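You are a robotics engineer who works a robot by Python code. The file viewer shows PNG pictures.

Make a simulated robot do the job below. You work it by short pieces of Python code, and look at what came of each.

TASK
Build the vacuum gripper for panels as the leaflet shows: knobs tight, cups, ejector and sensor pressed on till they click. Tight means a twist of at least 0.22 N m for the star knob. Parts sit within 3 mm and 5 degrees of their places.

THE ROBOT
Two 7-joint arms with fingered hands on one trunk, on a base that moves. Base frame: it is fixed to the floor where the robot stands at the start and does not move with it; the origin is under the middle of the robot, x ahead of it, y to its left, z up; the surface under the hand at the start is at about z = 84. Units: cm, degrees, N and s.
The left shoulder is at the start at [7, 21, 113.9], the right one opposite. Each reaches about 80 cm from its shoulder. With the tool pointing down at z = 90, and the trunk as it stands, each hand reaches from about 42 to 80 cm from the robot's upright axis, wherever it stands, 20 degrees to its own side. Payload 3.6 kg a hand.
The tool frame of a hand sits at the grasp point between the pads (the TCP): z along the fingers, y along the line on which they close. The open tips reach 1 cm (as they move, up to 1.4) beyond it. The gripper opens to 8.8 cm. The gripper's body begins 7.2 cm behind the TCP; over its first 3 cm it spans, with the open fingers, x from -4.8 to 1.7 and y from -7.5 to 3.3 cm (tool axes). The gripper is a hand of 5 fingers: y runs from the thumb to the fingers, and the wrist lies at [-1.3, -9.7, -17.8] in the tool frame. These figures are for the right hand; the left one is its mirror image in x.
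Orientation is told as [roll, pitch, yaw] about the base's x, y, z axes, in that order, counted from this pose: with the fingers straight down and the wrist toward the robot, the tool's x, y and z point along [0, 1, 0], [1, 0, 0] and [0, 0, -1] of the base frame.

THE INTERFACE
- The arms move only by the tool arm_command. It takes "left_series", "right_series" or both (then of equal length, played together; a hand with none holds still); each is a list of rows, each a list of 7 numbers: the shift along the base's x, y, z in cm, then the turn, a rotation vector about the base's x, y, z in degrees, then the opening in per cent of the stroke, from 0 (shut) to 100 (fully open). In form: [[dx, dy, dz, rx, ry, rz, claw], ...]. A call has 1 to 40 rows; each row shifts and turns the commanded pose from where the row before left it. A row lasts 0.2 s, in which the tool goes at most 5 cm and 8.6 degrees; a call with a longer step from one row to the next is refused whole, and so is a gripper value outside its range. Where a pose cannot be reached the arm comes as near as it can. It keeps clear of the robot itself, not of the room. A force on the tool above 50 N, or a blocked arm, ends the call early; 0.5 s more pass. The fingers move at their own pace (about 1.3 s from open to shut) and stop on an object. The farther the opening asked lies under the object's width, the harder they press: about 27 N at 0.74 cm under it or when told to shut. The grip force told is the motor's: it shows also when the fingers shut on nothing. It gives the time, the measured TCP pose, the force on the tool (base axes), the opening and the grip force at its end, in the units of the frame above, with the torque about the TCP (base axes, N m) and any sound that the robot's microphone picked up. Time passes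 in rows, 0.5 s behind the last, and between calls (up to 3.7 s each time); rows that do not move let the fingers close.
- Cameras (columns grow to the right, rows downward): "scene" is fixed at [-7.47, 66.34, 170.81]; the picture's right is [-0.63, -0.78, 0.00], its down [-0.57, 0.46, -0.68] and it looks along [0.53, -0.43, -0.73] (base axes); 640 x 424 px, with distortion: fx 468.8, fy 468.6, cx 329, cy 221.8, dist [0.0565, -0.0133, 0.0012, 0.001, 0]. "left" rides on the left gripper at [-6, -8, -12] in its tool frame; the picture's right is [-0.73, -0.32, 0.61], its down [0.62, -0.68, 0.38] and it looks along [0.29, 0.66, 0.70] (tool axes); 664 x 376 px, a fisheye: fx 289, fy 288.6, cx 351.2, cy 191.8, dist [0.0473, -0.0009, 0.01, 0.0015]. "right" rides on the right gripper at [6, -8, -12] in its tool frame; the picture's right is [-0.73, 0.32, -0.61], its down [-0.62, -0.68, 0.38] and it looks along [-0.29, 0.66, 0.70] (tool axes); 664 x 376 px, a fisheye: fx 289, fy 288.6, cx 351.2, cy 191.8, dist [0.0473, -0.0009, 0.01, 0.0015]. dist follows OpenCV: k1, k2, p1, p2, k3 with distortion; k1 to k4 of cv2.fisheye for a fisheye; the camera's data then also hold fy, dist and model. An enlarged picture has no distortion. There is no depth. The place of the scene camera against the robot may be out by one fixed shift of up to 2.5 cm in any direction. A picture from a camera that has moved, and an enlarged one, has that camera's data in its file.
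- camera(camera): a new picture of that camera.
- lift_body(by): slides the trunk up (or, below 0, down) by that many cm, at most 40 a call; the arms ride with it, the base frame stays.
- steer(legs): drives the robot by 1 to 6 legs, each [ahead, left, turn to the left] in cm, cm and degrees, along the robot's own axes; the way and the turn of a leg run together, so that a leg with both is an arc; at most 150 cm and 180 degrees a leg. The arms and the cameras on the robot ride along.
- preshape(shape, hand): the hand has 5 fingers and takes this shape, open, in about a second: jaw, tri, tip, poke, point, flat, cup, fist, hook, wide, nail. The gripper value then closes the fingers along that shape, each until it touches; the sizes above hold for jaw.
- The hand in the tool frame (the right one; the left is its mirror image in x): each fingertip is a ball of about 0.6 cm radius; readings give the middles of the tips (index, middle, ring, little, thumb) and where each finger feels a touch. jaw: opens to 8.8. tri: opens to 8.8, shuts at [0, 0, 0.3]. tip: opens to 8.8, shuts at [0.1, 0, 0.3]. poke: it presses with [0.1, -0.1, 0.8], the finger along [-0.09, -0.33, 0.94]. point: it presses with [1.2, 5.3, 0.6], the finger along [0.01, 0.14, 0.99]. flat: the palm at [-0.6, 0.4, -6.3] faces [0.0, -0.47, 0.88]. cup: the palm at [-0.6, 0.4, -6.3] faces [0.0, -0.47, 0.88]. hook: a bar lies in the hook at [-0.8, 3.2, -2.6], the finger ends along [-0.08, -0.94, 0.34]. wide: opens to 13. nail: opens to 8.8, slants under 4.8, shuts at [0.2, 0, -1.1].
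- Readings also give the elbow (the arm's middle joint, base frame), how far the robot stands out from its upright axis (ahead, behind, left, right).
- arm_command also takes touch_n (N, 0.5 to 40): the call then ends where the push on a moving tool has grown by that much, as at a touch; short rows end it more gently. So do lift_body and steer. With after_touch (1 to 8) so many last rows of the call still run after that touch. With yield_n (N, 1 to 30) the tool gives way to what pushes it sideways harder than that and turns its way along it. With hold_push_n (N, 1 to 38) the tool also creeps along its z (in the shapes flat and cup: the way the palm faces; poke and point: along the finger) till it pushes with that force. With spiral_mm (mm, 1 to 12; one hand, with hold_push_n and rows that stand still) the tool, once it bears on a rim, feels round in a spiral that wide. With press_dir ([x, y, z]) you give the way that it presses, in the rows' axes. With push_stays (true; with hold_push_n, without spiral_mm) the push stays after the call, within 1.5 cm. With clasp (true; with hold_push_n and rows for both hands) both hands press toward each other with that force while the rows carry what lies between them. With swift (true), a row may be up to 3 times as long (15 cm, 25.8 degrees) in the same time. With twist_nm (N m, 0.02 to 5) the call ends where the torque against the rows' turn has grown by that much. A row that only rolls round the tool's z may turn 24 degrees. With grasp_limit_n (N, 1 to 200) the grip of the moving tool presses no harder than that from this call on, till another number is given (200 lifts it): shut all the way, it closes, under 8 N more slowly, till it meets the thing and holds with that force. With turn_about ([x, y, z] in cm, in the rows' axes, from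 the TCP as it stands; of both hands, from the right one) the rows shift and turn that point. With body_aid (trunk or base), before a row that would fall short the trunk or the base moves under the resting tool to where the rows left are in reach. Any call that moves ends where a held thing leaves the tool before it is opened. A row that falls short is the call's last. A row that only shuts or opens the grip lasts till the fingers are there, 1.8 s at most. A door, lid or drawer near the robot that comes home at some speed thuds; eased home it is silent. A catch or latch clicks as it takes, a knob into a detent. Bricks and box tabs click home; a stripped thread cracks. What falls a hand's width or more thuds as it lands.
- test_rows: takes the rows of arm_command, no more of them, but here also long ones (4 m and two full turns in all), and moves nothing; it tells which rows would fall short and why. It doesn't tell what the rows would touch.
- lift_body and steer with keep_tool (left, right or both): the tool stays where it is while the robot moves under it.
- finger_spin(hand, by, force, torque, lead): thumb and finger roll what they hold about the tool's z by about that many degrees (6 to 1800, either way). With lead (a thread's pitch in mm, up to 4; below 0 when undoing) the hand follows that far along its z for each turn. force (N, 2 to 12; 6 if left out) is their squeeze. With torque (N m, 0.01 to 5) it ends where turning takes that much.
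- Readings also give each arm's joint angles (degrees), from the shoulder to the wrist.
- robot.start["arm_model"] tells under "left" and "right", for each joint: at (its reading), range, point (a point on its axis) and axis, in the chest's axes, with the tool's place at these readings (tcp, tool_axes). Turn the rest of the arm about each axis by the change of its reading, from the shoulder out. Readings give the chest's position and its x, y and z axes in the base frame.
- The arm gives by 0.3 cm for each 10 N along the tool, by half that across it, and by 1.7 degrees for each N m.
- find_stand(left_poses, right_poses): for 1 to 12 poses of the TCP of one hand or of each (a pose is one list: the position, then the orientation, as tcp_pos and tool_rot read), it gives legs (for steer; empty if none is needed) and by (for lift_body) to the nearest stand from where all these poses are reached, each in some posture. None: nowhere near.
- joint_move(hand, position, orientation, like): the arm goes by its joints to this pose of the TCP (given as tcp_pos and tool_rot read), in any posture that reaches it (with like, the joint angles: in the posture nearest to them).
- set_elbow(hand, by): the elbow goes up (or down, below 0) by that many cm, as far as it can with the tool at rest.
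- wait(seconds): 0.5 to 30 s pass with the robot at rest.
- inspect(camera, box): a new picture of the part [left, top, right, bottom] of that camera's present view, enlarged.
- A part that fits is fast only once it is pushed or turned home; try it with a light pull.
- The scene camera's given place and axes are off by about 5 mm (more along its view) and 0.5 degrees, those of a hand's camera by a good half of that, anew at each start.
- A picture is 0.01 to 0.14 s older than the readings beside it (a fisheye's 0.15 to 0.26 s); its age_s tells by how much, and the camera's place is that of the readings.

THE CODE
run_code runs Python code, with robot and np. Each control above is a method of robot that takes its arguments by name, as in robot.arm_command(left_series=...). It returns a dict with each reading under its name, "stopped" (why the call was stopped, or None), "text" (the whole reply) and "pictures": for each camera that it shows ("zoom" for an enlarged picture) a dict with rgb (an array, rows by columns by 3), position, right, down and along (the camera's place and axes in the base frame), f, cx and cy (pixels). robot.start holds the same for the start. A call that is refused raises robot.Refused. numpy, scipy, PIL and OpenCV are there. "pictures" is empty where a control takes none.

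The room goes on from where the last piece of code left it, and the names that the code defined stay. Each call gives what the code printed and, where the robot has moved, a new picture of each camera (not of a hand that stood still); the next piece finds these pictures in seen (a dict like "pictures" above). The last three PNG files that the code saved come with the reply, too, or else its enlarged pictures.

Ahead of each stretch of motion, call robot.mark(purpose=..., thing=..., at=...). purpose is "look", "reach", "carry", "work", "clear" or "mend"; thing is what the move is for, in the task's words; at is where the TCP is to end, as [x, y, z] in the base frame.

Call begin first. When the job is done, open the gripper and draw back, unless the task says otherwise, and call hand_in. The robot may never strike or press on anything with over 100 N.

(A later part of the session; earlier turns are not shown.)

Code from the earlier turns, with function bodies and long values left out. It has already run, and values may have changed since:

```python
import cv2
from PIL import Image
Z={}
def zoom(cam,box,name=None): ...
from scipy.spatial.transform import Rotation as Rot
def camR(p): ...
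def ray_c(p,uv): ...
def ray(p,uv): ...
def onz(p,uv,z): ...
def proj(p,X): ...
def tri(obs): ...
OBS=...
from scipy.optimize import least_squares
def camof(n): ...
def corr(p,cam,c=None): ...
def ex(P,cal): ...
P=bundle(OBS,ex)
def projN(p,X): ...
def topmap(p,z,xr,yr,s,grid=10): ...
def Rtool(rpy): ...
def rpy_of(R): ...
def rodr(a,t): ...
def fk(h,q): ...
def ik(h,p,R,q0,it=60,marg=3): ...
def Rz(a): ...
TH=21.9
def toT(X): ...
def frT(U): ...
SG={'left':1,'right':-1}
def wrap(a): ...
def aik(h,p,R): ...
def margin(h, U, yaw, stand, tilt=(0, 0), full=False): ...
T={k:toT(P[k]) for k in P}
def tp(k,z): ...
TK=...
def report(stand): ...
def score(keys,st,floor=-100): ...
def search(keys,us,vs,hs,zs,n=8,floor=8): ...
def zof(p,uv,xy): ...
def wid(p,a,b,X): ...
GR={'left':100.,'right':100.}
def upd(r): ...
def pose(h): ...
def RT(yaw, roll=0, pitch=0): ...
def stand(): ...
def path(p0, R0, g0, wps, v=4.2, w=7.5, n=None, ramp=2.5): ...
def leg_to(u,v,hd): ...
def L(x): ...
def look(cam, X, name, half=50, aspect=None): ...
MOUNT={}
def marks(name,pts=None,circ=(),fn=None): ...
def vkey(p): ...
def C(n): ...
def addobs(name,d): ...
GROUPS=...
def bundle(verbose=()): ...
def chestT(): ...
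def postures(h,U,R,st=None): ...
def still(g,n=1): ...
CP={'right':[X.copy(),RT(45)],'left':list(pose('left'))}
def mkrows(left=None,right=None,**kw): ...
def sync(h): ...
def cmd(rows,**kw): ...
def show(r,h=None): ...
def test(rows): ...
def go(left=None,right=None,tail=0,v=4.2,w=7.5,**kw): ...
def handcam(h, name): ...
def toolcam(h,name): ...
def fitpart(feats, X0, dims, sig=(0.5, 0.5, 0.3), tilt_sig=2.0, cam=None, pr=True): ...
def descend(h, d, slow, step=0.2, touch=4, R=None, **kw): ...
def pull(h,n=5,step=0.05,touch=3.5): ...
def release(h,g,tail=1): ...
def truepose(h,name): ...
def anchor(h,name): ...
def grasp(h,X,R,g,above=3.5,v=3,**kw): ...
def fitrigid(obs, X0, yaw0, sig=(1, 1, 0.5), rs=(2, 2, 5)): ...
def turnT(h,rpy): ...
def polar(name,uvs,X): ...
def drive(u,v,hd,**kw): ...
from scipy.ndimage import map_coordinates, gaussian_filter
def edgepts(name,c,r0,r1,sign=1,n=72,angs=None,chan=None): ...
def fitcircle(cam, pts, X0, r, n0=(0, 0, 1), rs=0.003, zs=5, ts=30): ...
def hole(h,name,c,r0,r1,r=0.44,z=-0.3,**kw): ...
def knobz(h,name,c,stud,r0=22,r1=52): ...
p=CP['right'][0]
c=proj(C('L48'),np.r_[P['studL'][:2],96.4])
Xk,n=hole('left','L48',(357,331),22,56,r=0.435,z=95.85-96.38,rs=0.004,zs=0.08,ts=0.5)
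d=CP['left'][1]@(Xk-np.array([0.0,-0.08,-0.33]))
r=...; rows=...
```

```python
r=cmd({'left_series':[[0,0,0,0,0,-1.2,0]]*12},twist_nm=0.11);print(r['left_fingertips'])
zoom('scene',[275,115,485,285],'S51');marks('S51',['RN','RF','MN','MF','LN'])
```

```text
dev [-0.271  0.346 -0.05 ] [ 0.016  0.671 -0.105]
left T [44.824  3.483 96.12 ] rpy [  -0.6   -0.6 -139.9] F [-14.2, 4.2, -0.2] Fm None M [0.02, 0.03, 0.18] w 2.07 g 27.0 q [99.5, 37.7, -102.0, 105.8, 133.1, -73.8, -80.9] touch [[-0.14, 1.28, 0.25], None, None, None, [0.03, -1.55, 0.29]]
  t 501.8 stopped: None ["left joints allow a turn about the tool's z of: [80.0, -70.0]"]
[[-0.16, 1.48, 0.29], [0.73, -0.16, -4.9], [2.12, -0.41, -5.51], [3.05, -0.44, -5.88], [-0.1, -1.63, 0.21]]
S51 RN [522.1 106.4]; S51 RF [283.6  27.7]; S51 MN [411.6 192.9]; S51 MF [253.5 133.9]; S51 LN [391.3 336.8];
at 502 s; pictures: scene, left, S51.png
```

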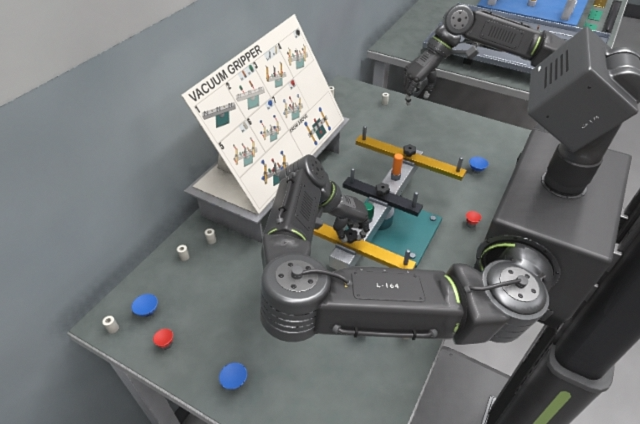

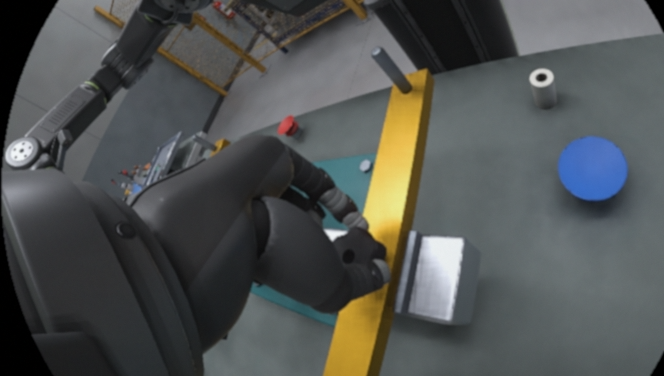

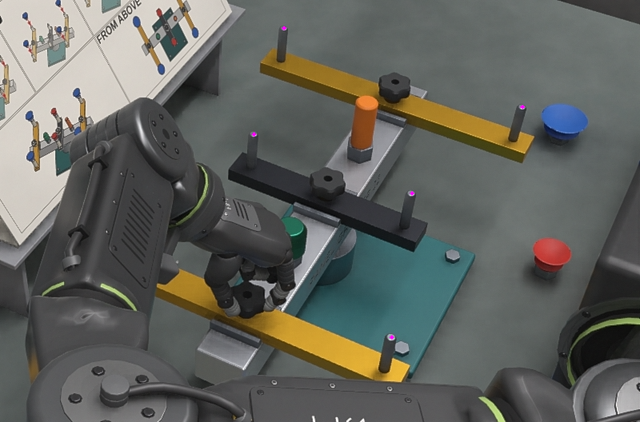

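```python
robot.mark(purpose='mend',thing='star knob',at=L(np.r_[P['studL'][:2],96.05]))
release('left',56);sync('left')
R1=RT(-80);X=np.r_[P['studL'][:2],96.05]-R1@np.array([0,-0.08,0])
r=go(left=[(X,RT(-125),56),(X,R1,50)],tail=1)
look('left',P['studL']+[0,0,1],'L52',60);handcam('left','L52')
c=proj(C('L52'),np.r_[P['studL'][:2],96.38]);Xk,n=hole('left','L52',c,22,56,r=0.435,z=pose('left')[0][2]-96.38,rs=0.004,zs=0.08,ts=0.5)
marks('L52',[np.r_[P['studL'][:2],96.38]])
```

```text
dev [-0.172 -0.012  0.043] [ 0.06   0.591 -0.179]
left T [44.855  3.211 96.2  ] rpy [  -0.7   -0.6 -140. ] F [0.3, 0.3, -0.5] Fm [-2.56, 1.56, 0.5] M [0.03, 0.0, -0.03] w 4.83 g 0.1 q [99.5, 37.8, -101.9, 106.1, 133.0, -73.7, -80.7] touch None
  t 503.9 stopped: None ["left joints allow a turn about the tool's z of: [80.0, -260.0]"]
test: 12 ['every row is in reach']
dev [ 0.391 -0.14  -0.01 ] [ 0.688 -0.162 -0.302]
left T [45.892  2.654 96.04 ] rpy [  0.5   0.5 -80.3] F [-0.1, -0.8, 1.1] Fm None M [0.04, 0.01, 0.0] w 4.37 g 0.0 q [115.3, 47.2, -118.9, 126.8, 103.7, -36.0, -10.0] touch None
  t 506.6 stopped: None ["left joints allow a turn about the tool's z of: [140.0, -10.0]"]
L52 tool centre [-0.35  -0.349 -0.344] up [ 0.002 -0.018 -1.   ] tilt x,y [ 0.126 -1.014] r 0.434 err 0.0025
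L52  [339.9 317.7];
at 507 s; pictures: scene, left, L52.png
```

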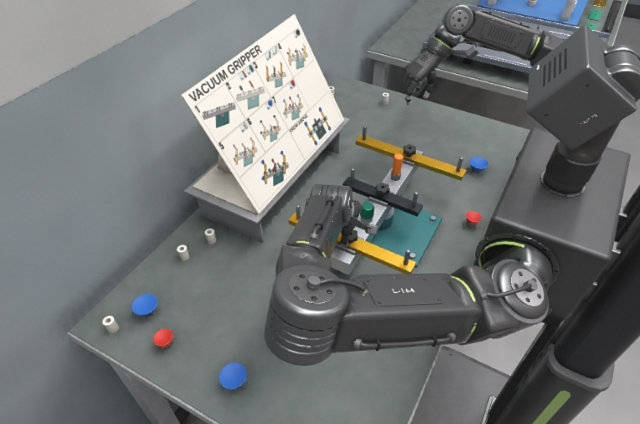

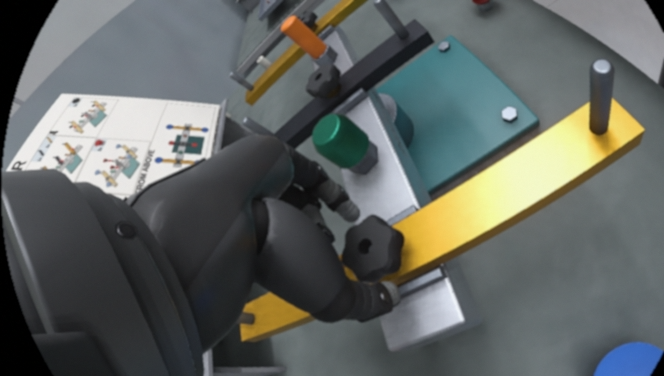

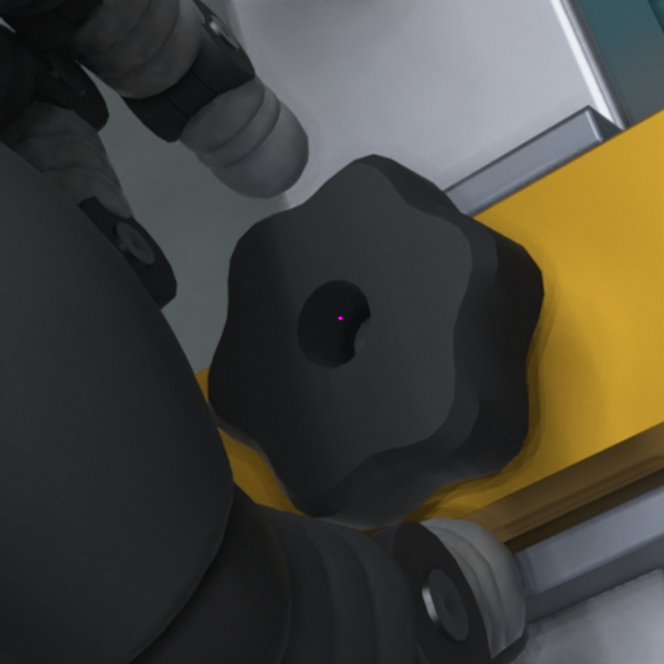

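```python
d=CP['left'][1]@(Xk-np.array([0.02,-0.05,-0.35]));print(toT(d))
robot.mark(purpose='work',thing='star knob',at=L(CP['left'][0]+d))
r=cmd({'left_series':[L(np.r_[d*0.5,0,0,0,48]),L(np.r_[d*0.5,0,0,0,46])]+still(46,1)+still(0,1)+still(0,2)});print(r['left_fingertips'])
rows={'left_series':[[0,0,0,0,0,-2.0,0]]*16};assert test(rows)
r=cmd(rows,twist_nm=0.3);print(r['left_fingertips'])
look('left',P['studL']+[0,0,1],'L53',60);handcam('left','L53')
```

```text
[-0.416  0.231 -0.006]
dev [ 0.243 -0.15   0.002] [ 0.569 -0.207 -0.227]
left T [45.419  2.845 96.05 ] rpy [  0.6   0.5 -80.3] F [-0.4, 0.1, -1.3] Fm [-0.06, 0.3, 0.06] M [0.0, -0.02, 0.01] w 2.34 g 27.2 q [115.7, 47.8, -119.2, 127.9, 103.0, -35.9, -9.2] touch [[0.0, 1.61, 0.28], None, None, None, [-0.03, -1.65, 0.19]]
  t 508.9 stopped: None ["left joints allow a turn about the tool's z of: [140.0, -10.0]"]
[[0.04, 1.89, 0.3], [0.67, -0.27, -4.71], [2.1, -0.58, -5.22], [3.22, -0.66, -5.75], [-0.12, -2.11, 0.27]]
test: 16 ['every row is in reach']
resync [ 0.346 -0.081  0.022] [ 0.324 -0.203 20.73 ]
left T [45.582  2.876 96.07 ] rpy [  0.5   0.5 -91.4] F [-0.2, 1.1, 0.0] Fm None M [0.0, 0.01, 0.31] w 2.41 g 27.1 q [110.1, 47.9, -113.3, 123.5, 113.5, -42.2, -28.7] touch [[-0.01, 1.71, 0.24], None, None, None, [-0.23, -1.74, 0.16]]
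  t 511.4 stopped: stopped in row 7 (left hand): the torque grew by the amount asked; the commanded pose is now the measured one ["left joints allow a turn about the tool's z of: [130.0, -20.0]", 'stopped in row 7 (left hand): the torque grew by the amount asked; the commanded pose is now the measured one']
[[0.06, 1.96, 0.35], [0.77, -0.26, -5.02], [2.08, -0.41, -5.48], [3.05, -0.48, -5.93], [-0.39, -2.04, 0.2]]
at 511 s; pictures: scene, left, 302_zoom.png
```

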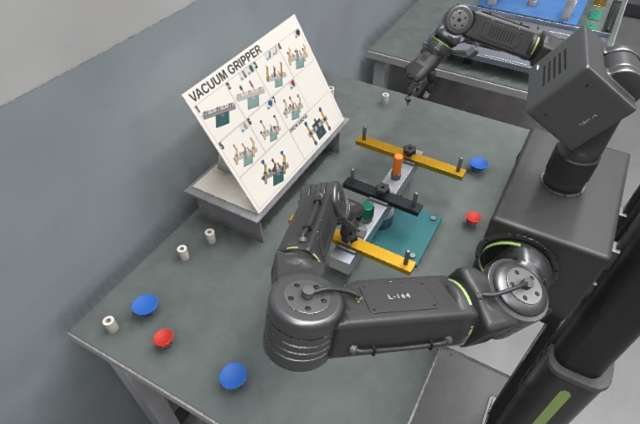

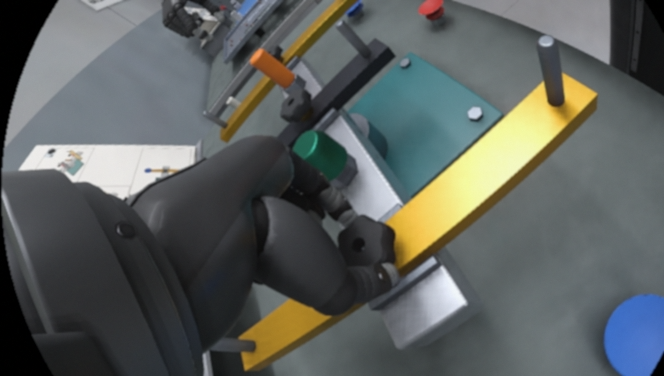

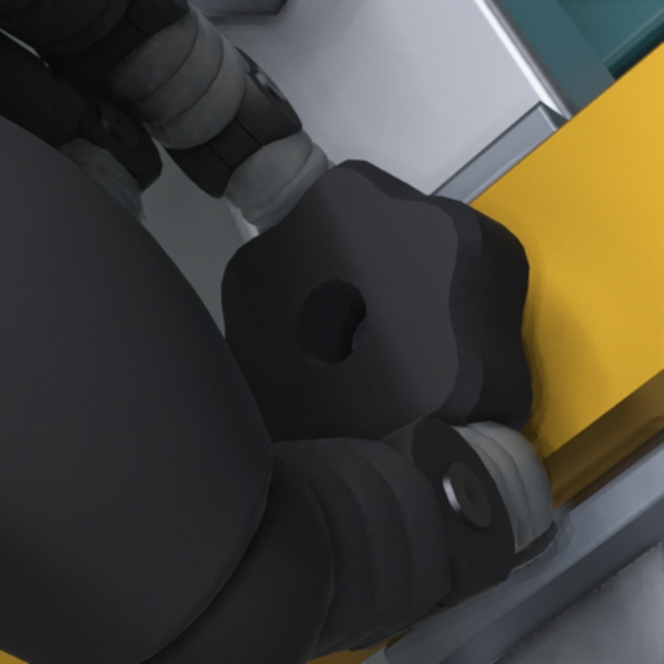

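```python
zoom('scene',[170,165,290,262],'S54')
Z['L53f']=seen['left']
OBS['slvF']=[('S_base',(152,240.5)),('R_near',(145,178))];OBS['blueD']=[('R_near',(174,59.5)),('L30f',(647,334))] 
OBS['blueD']=[('R_near',(174,59.5)),('L26f',(665,191))][:1]+[('R14',(395.5,25))]
bundle(verbose=('slvF','blueD','blueA','blueB','blueC','redA','redB','slvA','slvB','slvC'))
st=stand();print(st)
for k in('slvA','slvB','slvC','blueA','redA','blueB'):print(k,[(y,round(margin('left',T[k]-[0,0,.7],y,st))) for y in(30,15,0,-15,-30,-45,-60,-75)])
T['LF']=2*T['studL']-T['LN'];T['LF'][2]=98.4;P['LF']=frT(T['LF'])
for k in('LF','MF','RF'):print(k,[(y,round(margin('left',T[k]+[0,0,4],y,st))) for y in(0,-15,-30,-45,-60,-75,-90)])
print('slvD',[(y,round(margin('right',T['slvD']-[0,0,.7],y,st))) for y in(-45,-30,-15,0,15)])
```

```text
{'scene': array([-0.052, -1.152, -1.237,  0.072,  0.52 , -0.314]), 'left': array([-0.062,  0.001, -0.026,  0.136, -0.306,  0.126]), 'right': array([-0.039,  0.021,  0.23 ,  0.328,  0.206,  0.123])} 77.3 231
slvA [78.802 11.663 87.183] [0.8, 0.6, 0.4, 0.2]
slvB [81.126 18.9   87.183] [0.2, 0.4, 0.2, 0.5, 0.5]
slvC [81.296 40.802 87.183] [0.6, 1.1, 0.7]
blueA [77.855 34.321 86.788] [1.5, 0.7, 1.2, 0.3]
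redA [69.182 38.325 86.704] [0.6, 0.1, 0.5, 0.9]
blueB [51.98  38.051 86.788] [1.0, 0.6, 0.7]
redB [ 24.511 -25.174  86.702] [0.6, 0.4]
blueC [ 29.536 -46.355  86.79 ] [0.3, 0.5, 0.3]
slvF [27.058 12.359 87.181] [0.7, 2.2]
blueD [36.076 15.608 86.789] [0.3, 0.1]
(np.float64(6.6), np.float64(-3.6), 0.2, 114.04)
slvA [(30, 19), (15, 26), (0, 28), (-15, 24), (-30, 16), (-45, -99), (-60, -99), (-75, -99)]
slvB [(30, 4), (15, 12), (0, 12), (-15, 1), (-30, -99), (-45, -99), (-60, -99), (-75, -99)]
slvC [(30, -99), (15, -99), (0, -99), (-15, -99), (-30, -99), (-45, -99), (-60, -99), (-75, -99)]
blueA [(30, 20), (15, 20), (0, 14), (-15, -8), (-30, -99), (-45, -99), (-60, -99), (-75, -99)]
redA [(30, 32), (15, 38), (0, 44), (-15, 42), (-30, 31), (-45, 16), (-60, -99), (-75, -99)]
blueB [(30, 25), (15, 27), (0, 31), (-15, 36), (-30, 42), (-45, 36), (-60, 28), (-75, 19)]
LF [(0, 11), (-15, 21), (-30, 32), (-45, 35), (-60, 36), (-75, 33), (-90, 27)]
MF [(0, 1), (-15, 11), (-30, 21), (-45, 31), (-60, 37), (-75, 38), (-90, 34)]
RF [(0, -16), (-15, -7), (-30, -2), (-45, 1), (-60, 1), (-75, -2), (-90, -99)]
slvD [(-45, 22), (-30, 19), (-15, 10), (0, -99), (15, -99)]
at 511 s; pictures: 304_zoom.png
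```

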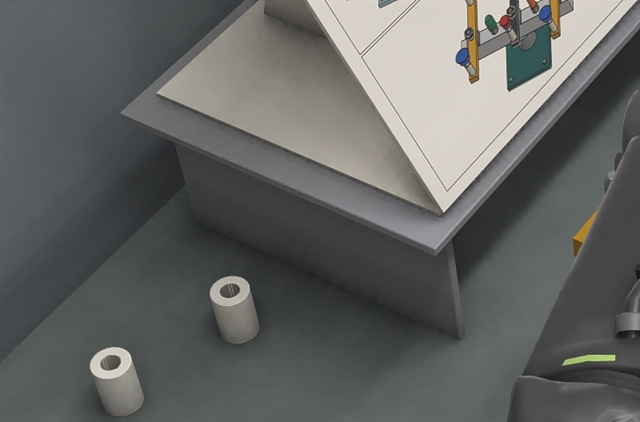

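```python
for k,o in {'shelf_FL':[('S54',(437,249)),('L26',(412,90))],'shelf_BL':[('S54',(121,113)),('L26',(218,48)),('L33f',(289,11))],'board_BL':[('S54',(442,213)),('L26',(428,53))],'foot_F':[('S54',(460,339)),('L26',(439,181)),('L33f',(478,41))],'base_BL':[('S54',(157,94)),('L26',(244,26))]}.items():
    X,e=tri([(C(n),uv) for n,uv in o]);print(k,toT(X),e)
# camera body and hand outline, from the scene picture of the right hand
X,e=tri([(C('S29b'),(195,100)),(C('S29'),(368,178))]) if False else (None,None)
p,R=truepose('left','L30');print(proj(C('S30'),p+R@MOUNT['left'][1]),np.linalg.norm(p+R@MOUNT['left'][1]-C('S30')['position'])/Z['S30']['f'])
```

```text
shelf_FL [66.151  8.636 94.366] [0.084 0.084]
shelf_BL [86.735  8.855 94.852] [0.124 0.05  0.167]
board_BL [66.908  6.885 95.153] [0.03 0.03]
foot_F [67.507  6.064 83.815] [0.063 0.108 0.084]
base_BL [86.081  6.718 94.854] [0.076 0.076]
[158.426 120.891] 0.03030886890398118
at 511 s; pictures: none, as the robot has not moved
```

```python
PSI=np.radians(np.arange(0,360,7.5))
def margin(h,U,yaw,stand,tilt=(0,0),full=False,branch=True):
    Rb=Rz(stand[2]);p=Rb.T@(np.array(U,float)-[stand[0],stand[1],stand[3]]);R=Rb.T@Rtool([tilt[0],tilt[1],yaw])
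    a=aik(h,p,R)
    if a is None: return -99
    Q,mg,el,W=a
    ok=(el[:,2]+stand[3]>103)&((el[:,1]*SG[h]>20)|(el[:,0]>22))&(el[:,2]<14)&(Q[:,5]<0)
    if W[0]<21 and abs(W[1])<20: ok[:]=False
    mg=np.where(ok,mg,-99)
    if full: i=mg.argmax(); return mg[i],Q[i],el[i]
    return mg.max()
yr=(-20,0,20,45,70,90);yl=tuple(-y for y in yr)
for k in('slvD','slvE','blueC','redB'):TK[k]=('right',tp(k,86.6),yr)
for k in('slvA','slvB','slvC','slvF','blueA','blueB','blueD','redA'):TK[k]=('left',tp(k,86.6),yl)
for k in('RF','RN','MF','MN','LF','LN'):TK['r'+k]=('right',tp(k,102),yr);TK['l'+k]=('left',tp(k,102),yl)
TK['slvA']=('left',tp('slvA',86.6),(-20,));TK['slvB']=('left',tp('slvB',86.6),(0,-20))
for nm,keys,us,vs in(('left fwd',['slvC','slvA','slvB','lLF','lMF'],(8,10,12,14),(-4,0,4,8)),('right fwd',['slvE','slvD','rRF'],(8,10,12,14),(-40,-36,-32,-28)),
   ('back',['rRN','lLN','slvF','lMN','blueC','blueD','redB','rMN'],(-16,-12,-8,-4),(-18,-14,-10)),('left fwd 2',['blueA','blueB','redA','lLF','lRF','lMF'],(4,6,8,10,12),(-16,-12,-8,-4))):
    print(nm,search(keys,us,vs,(-10,-5,0,5,10),(114,),n=4))
```

```text
left fwd [(np.float64(33.8), (14, 0, 0, 114)), (np.float64(33.5), (14, 4, -5, 114)), (np.float64(33.1), (12, 4, -5, 114)), (np.float64(32.7), (14, 8, -10, 114))]
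right fwd [(np.float64(37.2), (14, -40, 5, 114)), (np.float64(36.6), (14, -40, 0, 114)), (np.float64(36.5), (14, -36, 0, 114)), (np.float64(36.3), (10, -40, 10, 114))]
back [(np.float64(30.0), (-16, -18, -5, 114)), (np.float64(29.0), (-16, -18, -10, 114)), (np.float64(28.6), (-16, -14, -10, 114)), (np.float64(28.2), (-16, -10, -5, 114))]
left fwd 2 [(np.float64(29.3), (10, -12, -5, 114)), (np.float64(28.7), (10, -12, -10, 114)), (np.float64(28.5), (8, -8, -10, 114)), (np.float64(27.9), (10, -8, -10, 114))]
at 511 s; pictures: none, as the robot has not moved
```

```python
p=CP['left'][0]
robot.mark(purpose='clear',thing='star knob',at=L(frT([52,14,103])))
release('left',50)
r=go(left=[(p+[0,0,4],None,50),(frT([52,14,103]),RT(-50),50)])
robot.mark(purpose='reach',thing='sleeve',at=L(P['slvB']))
r=drive(12,3,-5)
zoom('scene',[280,180,430,280],'S55');marks('S55',['LN','LF','MN','MF'])
st=stand()
for k in('slvA','slvB','slvC'):print(k,[(y,round(margin('left',T[k]-[0,0,.7],y,st))) for y in(15,0,-15,-30,-45)])
for k in('LF','MF'):print(k,[(y,round(margin('left',T[k]+[0,0,4],y,st))) for y in(-30,-45,-60,-75,-90)])
zoom('scene',[440,110,580,250],'S55b')
```

```text
dev [-0.039 -0.017 -0.04 ] [-0.069  0.188 -0.498]
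left T [45.543  2.859 96.03 ] rpy [  0.3   0.5 -91.9] F [0.0, -1.0, 0.3] Fm [0.26, 0.14, 0.08] M [-0.01, 0.0, -0.01] w 4.4 g 0.0 q [109.9, 47.9, -113.1, 123.3, 113.8, -42.4, -29.4] touch None
  t 513.1 stopped: None ["left joints allow a turn about the tool's z of: [130.0, -20.0]"]
test: 10 ['every row is in reach']
dev [-0.033  0.04   0.04 ] [ 0.224 -0.007 -0.3  ]
left T [ 51.967  14.04  103.04 ] rpy [  0.2   0.1 -50.3] F [0.7, 0.7, 0.6] Fm None M [-0.03, -0.03, 0.0] w 4.4 g 0.2 q [126.2, 64.3, -118.6, 122.3, 102.1, -49.1, 4.5] touch None
  t 515.6 stopped: None ["left joints allow a turn about the tool's z of: [80.0, -140.0]"]
left T [ 58.983  16.479 102.97 ] rpy [  0.3   0.1 -55.4] F [0.0, 0.3, 0.4] Fm None M [-0.01, -0.03, -0.01] w 4.4 g 0.0 q [126.2, 64.2, -118.6, 122.3, 102.0, -49.1, 4.5] touch None
right T [ 50.837 -39.093 104.17 ] rpy [-0.1  0.1 54.4] F [0.0, -0.8, 0.4] Fm None M [0.0, 0.01, 0.02] w 4.37 g 0.2 q [-24.5, 91.5, 37.9, 103.2, 120.4, -76.1, -45.4] touch None
  t 517.6 stopped: None []
stand (np.float64(11.8), np.float64(3.2), -5.4, 114.06)
S55 LN [545.6 298.2]; S55 LF [ 79.4 108.4]; S55 MN [580.1  53.7]; 
slvA [(15, 23), (0, 30), (-15, 36), (-30, 40), (-45, 41)]
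slvB [(15, 27), (0, 34), (-15, 39), (-30, 42), (-45, 34)]
slvC [(15, 38), (0, 36), (-15, 28), (-30, 14), (-45, -99)]
LF [(-30, 22), (-45, 24), (-60, 28), (-75, 33), (-90, 34)]
MF [(-30, 13), (-45, 25), (-60, 33), (-75, 35), (-90, 35)]
at 518 s; pictures: scene, right, left, S55.png
```

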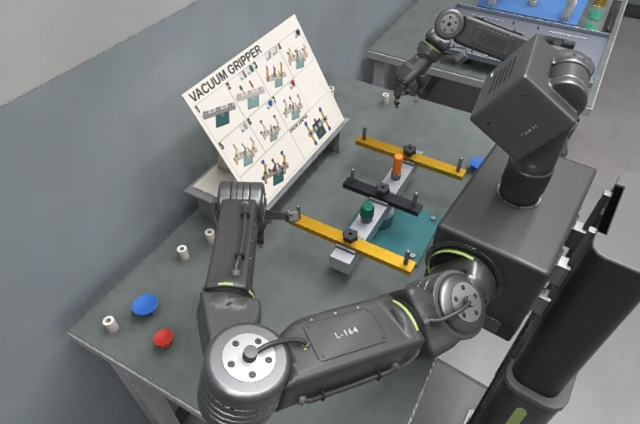

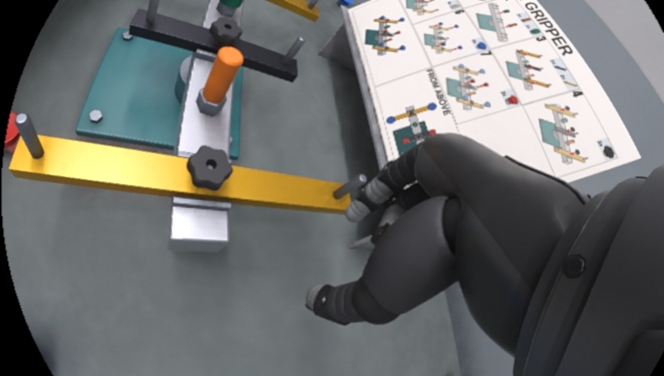

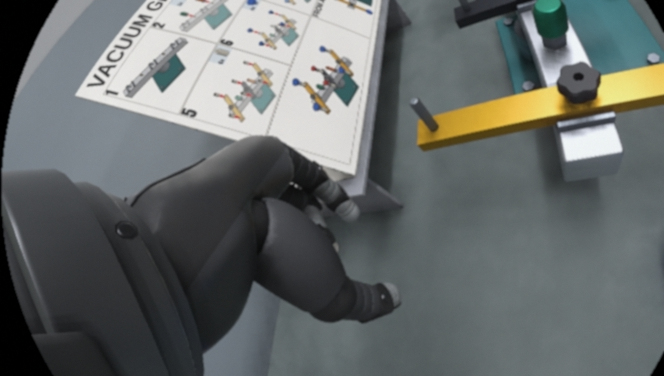

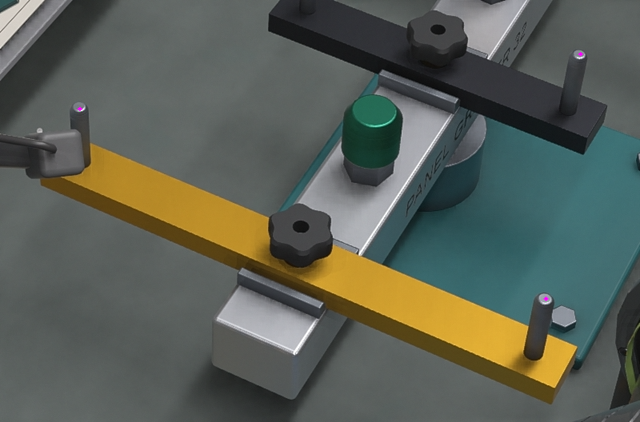

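```python
Z['L55f']=seen['left'];Z['R55f']=seen['right']
OBS['LF']=[('S55',(79.5,107)),('L55f',(414.5,101.5))];GROUPS[-1]+=['LF'];addobs('S55',{'LN':(545.5,299),'MN':(580,54.5)})
addobs('R55f',{'RN':(22.5,118.5),'RF':(362.5,178),'MF':(301,39.5),'boltR':(96.5,115.5),'boltL':(127.5,35.5)})
R1=RT(-30);X=P['slvB']+[0,0,2.2]
robot.mark(purpose='reach',thing='sleeve',at=L(P['slvB']-[0,0,0.7]))
r=go(left=[(frT([73,19,98.5]),RT(-38),48),(X+[0,0,2.5],R1,46),(X,R1,46)],tail=1)
look('left',P['slvB'],'L56',55);handcam('left','L56');marks('L56')
```

```text
test: 11 ['every row is in reach']
dev [-0.203 -0.258 -0.113] [-0.113 -0.085  0.1  ]
left T [80.923 18.642 89.27 ] rpy [ -0.1  -0.1 -29.9] F [-0.4, -1.2, 0.5] Fm None M [0.04, 0.01, -0.02] w 4.05 g 0.1 q [98.4, 36.9, -119.8, 69.2, 102.7, -32.6, 5.0] touch None
  t 520.2 stopped: None ["left joints allow a turn about the tool's z of: [40.0, -100.0]"]
L56 slvB [308.2 320.5];
at 520 s; pictures: scene, left, L56.png
```

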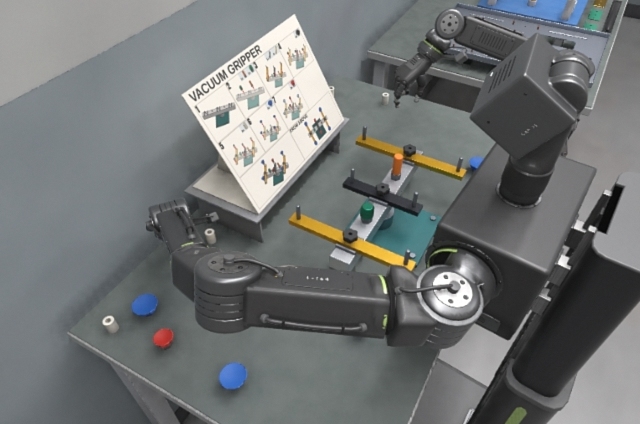

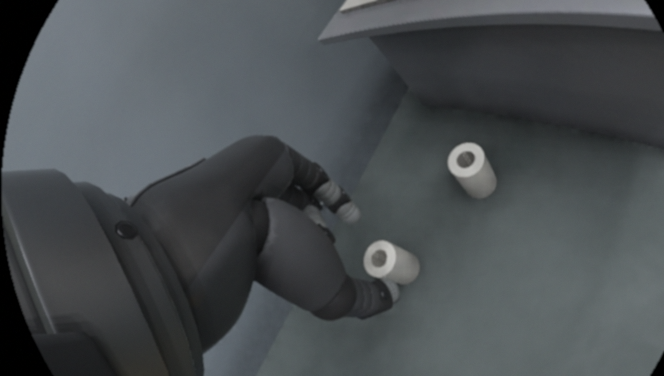

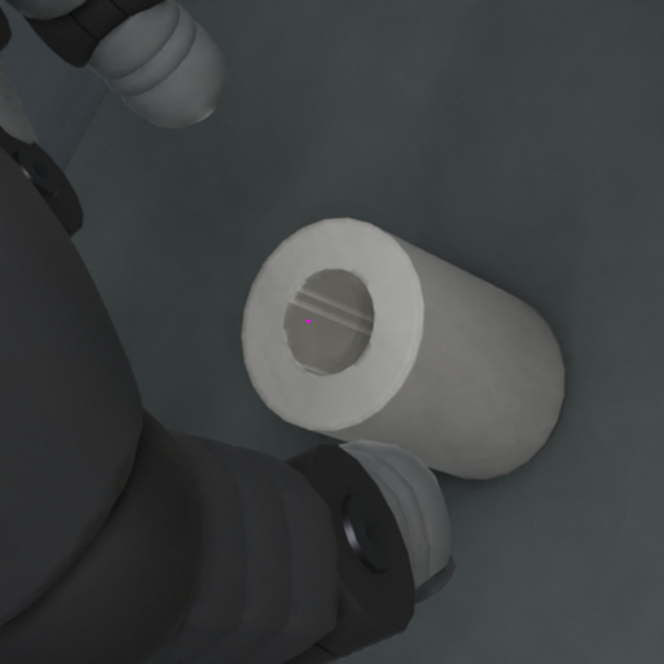

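```python
def basis(n):
    a=np.cross([0,1,0],n);a/=np.linalg.norm(a);return a,np.cross(n,a)
def contour(model,X,n,o):
    # X: top centre, n: up axis. model: ('c',depth,r,arc) circles; ('s',d0,d1,r) side lines. gives points and tangents
    a,b=basis(n);v=o-X;v=v-(v@n)*n;dist=np.linalg.norm(v);e1=v/dist;e2=np.cross(n,e1);pts=[];tg=[];ids=[]
    for j,m in enumerate(model):
        if m[0]=='c':
            t=np.radians(np.linspace(m[3][0],m[3][1],int(abs(m[3][1]-m[3][0])/7),endpoint=False))[:,None]
            pts.append(X-m[1]*n+m[2]*(np.cos(t)*e1+np.sin(t)*e2));tg.append(-np.sin(t)*e1+np.cos(t)*e2);ids+=[j]*len(t)
        else:
            for s in(1,-1):
                t=s*np.arccos(m[3]/dist);dd=np.linspace(m[1],m[2],16)[:,None]
                pts.append(X-dd*n+m[3]*(np.cos(t)*e1+np.sin(t)*e2));tg.append(np.tile(n,(16,1)));ids+=[j]*16
    return np.vstack(pts),np.vstack(tg),np.array(ids)
def fitedge(name,cam,model,X0,n0,zs=0.1,ts=8,wins=(22,12,6,4),save=True,free=None,minp=1.0):
    im=gaussian_filter(Z[name]['rgb'].astype(float),(1.2,1.2,0));o=np.array(cam['position']);x=np.zeros(5+(len(model) if free else 0));X0=np.array(X0,float);n0=np.array(n0,float)
    def get(x):
        n=Rot.from_rotvec([x[3],x[4],0],degrees=True).apply(n0);mm=model
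        if free: mm=[(m[0],m[1],m[2]+x[5+j],m[3]) if m[0]=='c' else (m[0],m[1],m[2],m[3]+x[5+j]) for j,m in enumerate(model)]
        return X0+x[:3],n,mm
    for w in wins:
        X,n,mm=get(x);pts,tg,ids=contour(mm,X,n,o);uv=projN(cam,pts);t2=projN(cam,pts+0.01*tg)-uv;t2/=np.linalg.norm(t2,axis=1)[:,None];nr=np.c_[-t2[:,1],t2[:,0]]
        s=np.arange(-w,w+0.01,0.25);S=uv[:,None]+s[None,:,None]*nr[:,None]
        g=np.sqrt(sum(gaussian_filter(np.gradient(map_coordinates(im[...,c],[S[...,1],S[...,0]],order=1,mode='nearest'),0.25,axis=1),(0,2))**2 for c in range(3)))
        i=(g*np.exp(-0.5*(s/w)**2)).argmax(1);pk=g[np.arange(len(g)),i];ok=(pk>minp)&(i>0)&(i<len(s)-1)&(uv.min(1)>3)&(uv[:,0]<im.shape[1]-3)&(uv[:,1]<im.shape[0]-3);tgt=uv+s[i,None]*nr
        def f(x):
            X,n,mm=get(x);e=((projN(cam,contour(mm,X,n,o)[0])-tgt)*nr).sum(1)[ok];c=max(w/5,0.8)
            return np.r_[np.sign(e)*np.sqrt(np.log1p((e/c)**2)),x[2]/zs,x[3:5]/ts,x[5:]/(free or 1)]
        x=least_squares(f,x).x
    X,n,mm=get(x);uv=projN(cam,contour(mm,X,n,o)[0]);e=np.abs(((uv-tgt)*nr).sum(1));good=ok&(e<1.5)
    if save:
        out=np.ascontiguousarray(Z[name]['rgb']).copy()
        for q,gd in zip(uv,good): cv2.circle(out,tuple(np.round(q*16).astype(int).tolist()),18,(0,255,0) if gd else (255,0,0),-1,cv2.LINE_AA,4)
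        Image.fromarray(out).save(name+'.png')
    print(name,'top',X,'tilt',np.degrees(n[:2]),'inliers',int(good.sum()),'/',len(good),(x[5:] if free else ''));return X,n
SLV=[('c',0,0.53,(0,360)),('c',0.02,1.1,(0,360)),('s',0.2,3.2,1.11),('c',3.38,1.1,(-75,75))]
t=toolcam('left','L56');z=pose('left')[0][2]-87.18
Xs,n=fitedge('L56',t,SLV,onz(t,(329,322),z),(0,0,-1),zs=0.03,free=0.05)
```

```text
L56 top [ 0.277 -0.065  2.094] tilt [-0.83  -0.974] inliers 138 / 155 [ 0.023  0.007 -0.005  0.005]
at 520 s; pictures: L56.png
```

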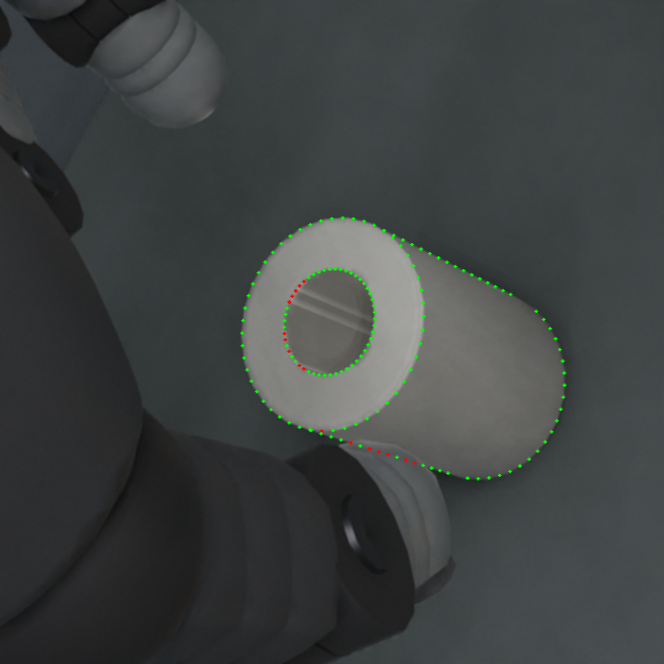

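```python
SLV=[('c',0,0.553,(0,360)),('c',0.02,1.106,(0,360)),('s',0.2,3.1,1.106),('c',3.28,1.105,(-75,75))]
Xs,n=fitedge('L56',t,SLV,Xs,(0,0,-1),zs=0.03,save=False)
def take(h,Xt,want,g,limit,v=1.2):
    d=CP[h][1]@(np.array(Xt)-want);print('move',toT(d));assert np.hypot(d[0],d[1])<1.0 and -5<d[2]<0.3
    p=CP[h][0];rows=mkrows(**{h:[(p+d*[1,1,0.45],None,g),(p+d,None,g)]},v=v);rows[h+'_series']+=still(g,1)+still(0)
    assert test(rows);r=cmd(rows,grasp_limit_n=limit);print(r[h+'_fingertips']);return r
WS=np.array([0.0,-0.06,-0.8])
r=take('left',Xs,WS,40,7)
look('left',pose('left')[0]-[0,0,0.5],'L57',55);handcam('left','L57')
Xs,n=fitedge('L57',toolcam('left','L57'),SLV,WS,(0,0,-1),zs=0.15)
```

```text
L56 top [ 0.26  -0.086  2.057] tilt [-0.442 -0.389] inliers 137 / 155 
move [ 0.107  0.236 -2.857]
test: 7 ['every row is in reach']
dev [-0.044 -0.054 -0.087] [-0.099 -0.163  0.075]
left T [81.139 19.019 86.41 ] rpy [ -0.1  -0.2 -29.9] F [0.8, -0.4, 0.7] Fm [-0.21, -0.17, -0.1] M [0.0, -0.01, 0.0] w 1.87 g 6.6 q [94.5, 36.3, -118.9, 66.7, 102.3, -30.4, 3.5] touch [[0.07, 1.03, 0.28], None, None, None, [-0.09, -1.07, 0.21]]
  t 523.3 stopped: None ["left joints allow a turn about the tool's z of: [40.0, 0.0]"]
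[[-0.02, 1.32, 0.29], [0.71, -0.29, -4.55], [2.09, -0.59, -5.08], [2.93, -0.61, -5.62], [-0.01, -1.63, 0.19]]
L57 top [-0.121 -0.217 -0.859] tilt [-0.442 -0.487] inliers 113 / 155
at 523 s; pictures: scene, left, L57.png
```

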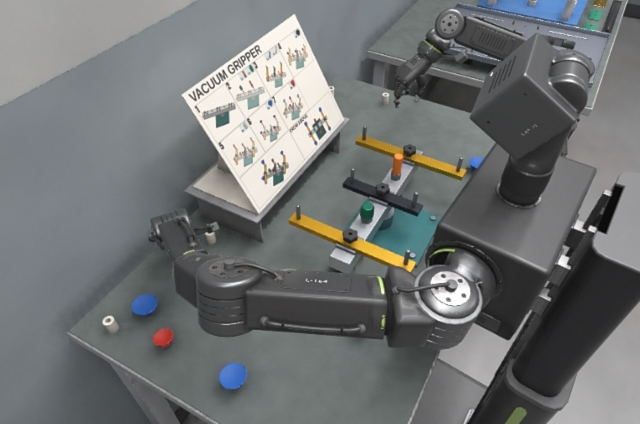

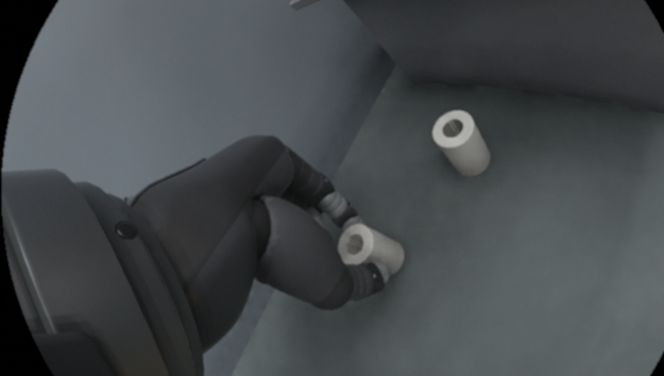

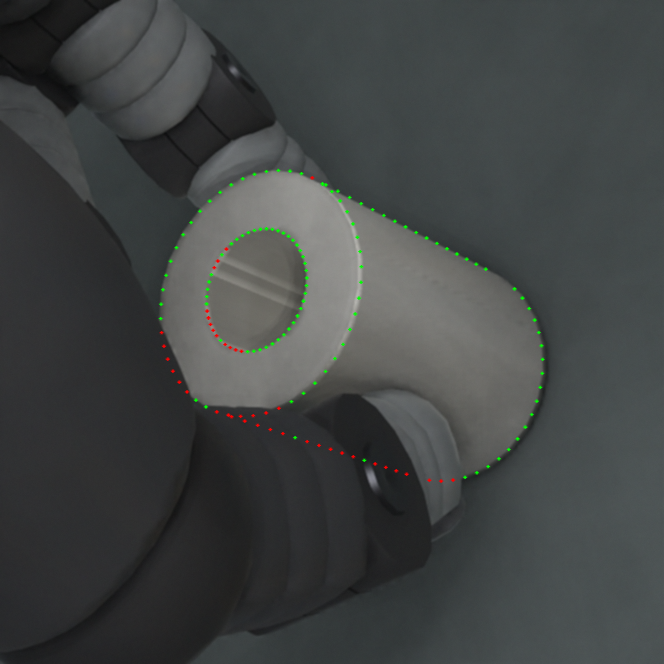

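```python
R1=RT(-65);X=P['LF']+[0,0,4.6]-R1@np.array([-0.1,-0.15,0]);p=CP['left'][0]
robot.mark(purpose='carry',thing='sleeve',at=L(X-[0,0,6.2]))
r=go(left=[(p+[0,0,6],None,0),(frT([72,18,100]),RT(-42),0),(frT([60,8,104]),R1,0),(X,R1,0)],tail=1)
look('left',P['LF']+[0,0,2.6],'L58',60);handcam('left','L58')
Xs,n=fitedge('L58',toolcam('left','L58'),SLV,Xs,(0,0,-1),zs=0.1);print(proj(C('L58'),P['LF']))
```

```text
test: 14 ['every row is in reach']
dev [-0.246 -0.016  0.15 ] [0.278 0.151 0.3  ]
left T [ 58.568   2.765 103.15 ] rpy [  0.1   0.3 -64.7] F [-0.4, -0.4, -0.5] Fm None M [-0.01, 0.03, 0.01] w 1.84 g 7.3 q [121.3, 39.9, -113.9, 115.1, 102.8, -41.7, 12.4] touch [[0.05, 0.99, 0.34], None, None, None, [-0.13, -1.02, 0.21]]
  t 526.5 stopped: None ["left joints allow a turn about the tool's z of: [80.0, -140.0]"]
L58 top [-0.093 -0.131 -0.861] tilt [-0.604  0.294] inliers 117 / 155 
[446.025 357.95 ]
at 526 s; pictures: scene, left, L58.png
```

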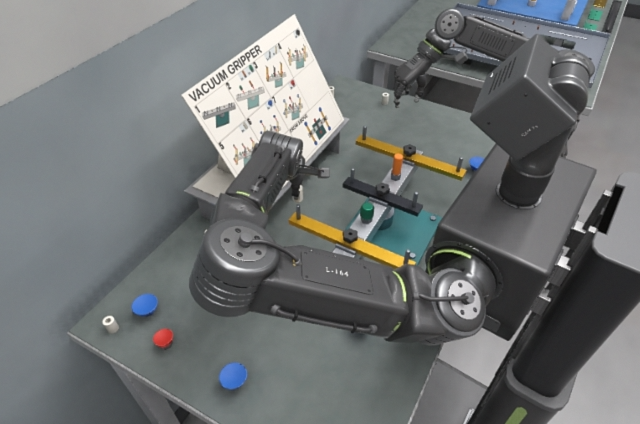

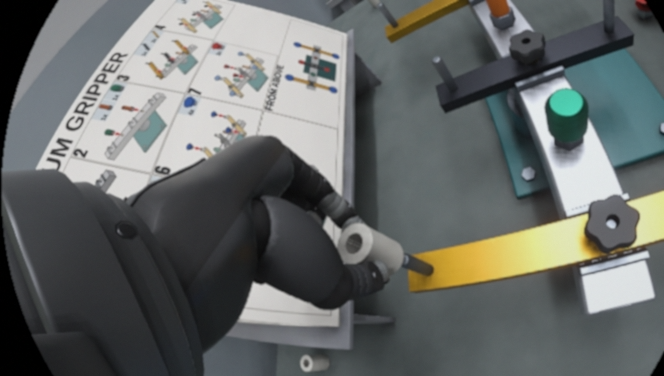

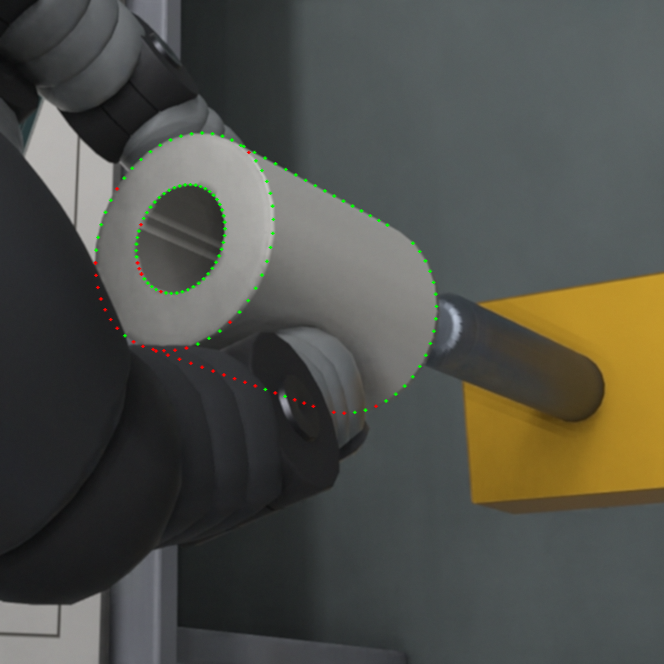

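```python
Z['L58f']=seen['left'];addobs('L58f',{'MF':(436,60),'slvA':(307,363.5)});OBS['LF'].append(('L58',(437,327)))
bundle(verbose=('LF','MF','LN','MN','RF','RN'))
PIN=[('s',0.5,4.1,0.475),('c',4.27,0.475,(-80,80)),('c',0.0,0.3,(-80,80))]
def align(h,name,pin,Xs,n,hgt,model=PIN,g=None,**kw):
    cam=C(name);Xp,_=fitedge(name,cam,model,P[pin] if g is None else onz(cam,g,P[pin][2]),(0,0,1),zs=0.01,ts=0.05,**kw)
    pt,Rt=truepose(h,name);top=pt+Rt@Xs;up=Rt@n;bot=top-hgt*up
    print('pin',toT(Xp),'known',T[pin],'part bottom',toT(bot),'lean',np.degrees(toT(up))[:2],'move',toT(Xp-bot));return Xp-bot,up
d,up=align('left','L58','LF',Xs,n,3.35,free=0.03)
```

```text
{'scene': array([-0.039, -1.177, -1.255,  0.061,  0.511, -0.312]), 'left': array([-0.06 ,  0.008, -0.04 ,  0.124, -0.308,  0.128]), 'right': array([-0.031,  0.042,  0.232,  0.34 ,  0.184,  0.129])} 84.4 243
MN [ 37.202 -14.011  98.387] [0.3, 0.8, 2.2, 1.1, 0.8, 0.4, 1.3, 0.8, 0.4, 0.3, 0.6]
MF [ 53.642 -14.254  98.388] [0.6, 1.0, 0.3, 0.5, 0.9, 1.0]
RN [ 32.229 -31.107  98.394] [1.0, 0.6, 0.9, 0.1, 0.5, 1.1]
LN [32.307  2.873 98.389] [1.0, 1.6, 0.8, 0.4, 0.5]
RF [ 58.639 -31.239  98.392] [0.8, 0.4, 0.5]
LF [58.739  2.703 98.386] [1.0, 1.2, 0.9]
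L58 top [53.529 24.413 98.385] tilt [-0.027 -0.04 ] inliers 73 / 76 [0.02  0.008 0.057]
pin [58.772  2.686 98.385] known [58.739  2.703 98.386] part bottom [ 58.64    3.032 100.635] lean [-0.337 -0.874] move [ 0.132 -0.346 -2.25 ]
at 526 s; pictures: L58.png
```

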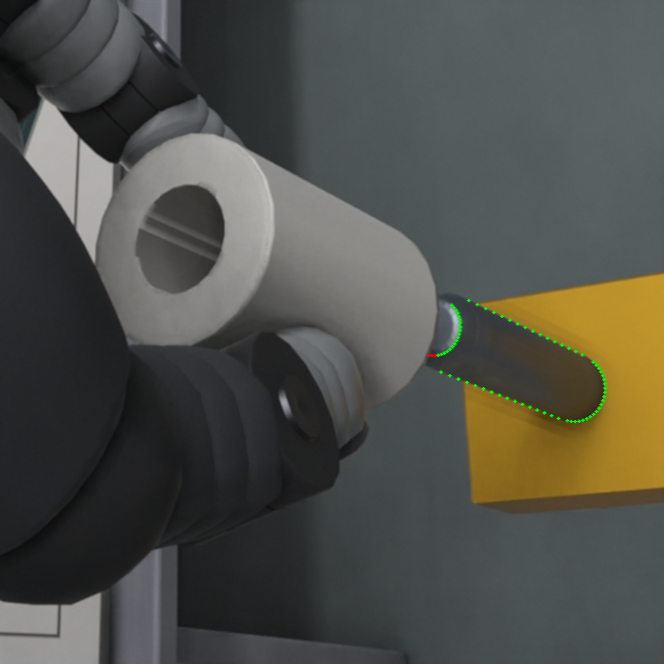

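```python
PIN=[('s',0.5,4.1,0.495),('c',4.27,0.485,(-80,80)),('c',0.0,0.355,(-80,80))]
def slide(h,d,depth,touch=4):
    g=GR[h];dn=lambda s,k:[[0,0,-s,0,0,0,g]]*k;gap=-d[2]-0.35
    rows=[L([d[0]*.6,d[1]*.6,-gap*.2,0,0,0,g]),L([d[0]*.4,d[1]*.4,-gap*.3,0,0,0,g]),L([0,0,-gap*.3,0,0,0,g]),L([0,0,-gap*.2,0,0,0,g])]+dn(0.2,4)
    rest=depth-0.45-0.3;k=int(np.ceil(rest/0.48));rows+=dn(round(rest/k,3),k)+dn(0.15,4)
    rows={h+'_series':rows};assert test(rows);z0=pose(h)[0][2];r=cmd(rows,touch_n=touch)
    s=z0-r[h+'_tcp_pos'][2]+d[2];print('slid on by',round(s,2),'of',depth);return r,s
robot.mark(purpose='carry',thing='sleeve',at=L(CP['left'][0]+d-[0,0,4.27]))
r,s=slide('left',d,4.27)
look('left',P['LF']-[0,0,2],'L59',60);handcam('left','L59')
```

```text
test: 20 ['every row is in reach']
resync [-0.072 -0.187  4.662] [0.14  0.04  0.225]
left T [ 58.812   2.246 100.88 ] rpy [  0.1   0.2 -64.7] F [0.8, 0.3, 2.0] Fm None M [-0.03, -0.03, 0.01] w 1.92 g 7.0 q [118.8, 38.8, -115.1, 115.2, 98.8, -39.3, 14.7] touch [[0.01, 1.07, 0.28], None, None, None, [-0.09, -1.1, 0.17]]
  t 528.8 stopped: stopped in row 9 (left hand): the force on the tool changed by as much as was asked; the commanded pose now lies on the row's line, as far along as the tool got ["left joints allow a turn about the tool's z of: [80.0, -140.0]", "stopped in row 9 (left hand): the force on the tool changed by as much as was asked; the commanded pose now lies on the row's line, as far along as the tool got"]
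slid on by 0.02 of 4.27
at 529 s; pictures: scene, left, 326_zoom.png
```

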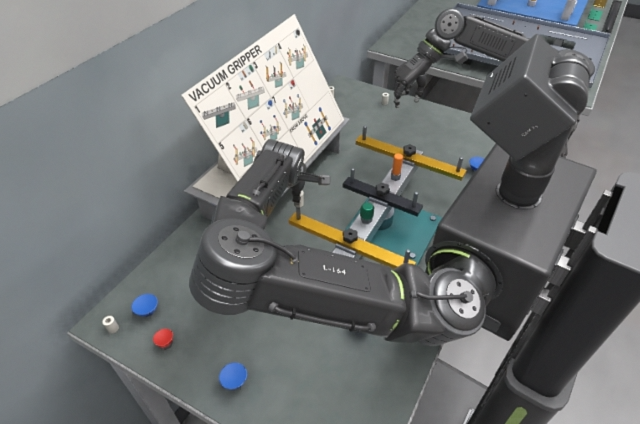

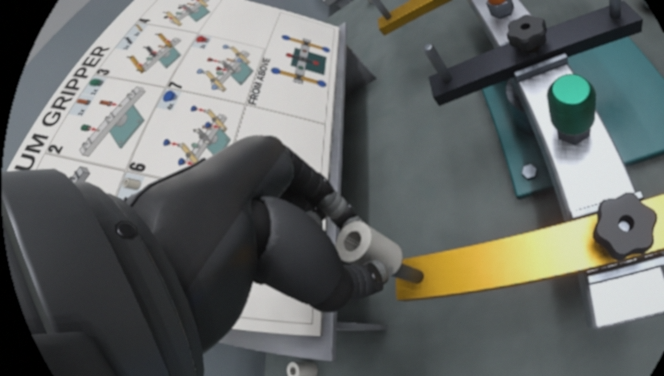

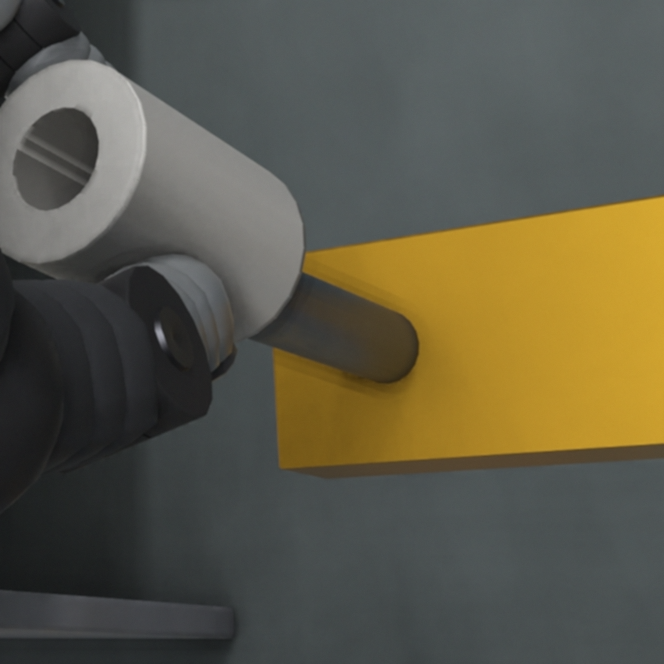

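```python
look('left',P['LF']+[0,0,0.5],'L59',70);
Xs,n=fitedge('L59',toolcam('left','L59'),SLV,Xs+[0,0,-0.2],(0,0,-1),zs=0.2);Image.open('L59.png').save('L59s.png')
PIN2=[('s',1.8,4.1,0.495),('c',4.27,0.485,(-80,80))]
d,up=align('left','L59','LF',Xs,n,3.35,model=PIN2)
```

```text
L59 top [-0.129 -0.052 -0.995] tilt [-2.406  3.831] inliers 132 / 155 
L59 top [53.636 24.467 98.388] tilt [-0.001 -0.004] inliers 54 / 54 
pin [58.891  2.696 98.388] known [58.739  2.703 98.386] part bottom [58.793  2.367 98.632] lean [-0.439 -4.558] move [ 0.098  0.329 -0.244]
at 529 s; pictures: L59s.png, L59.png
```

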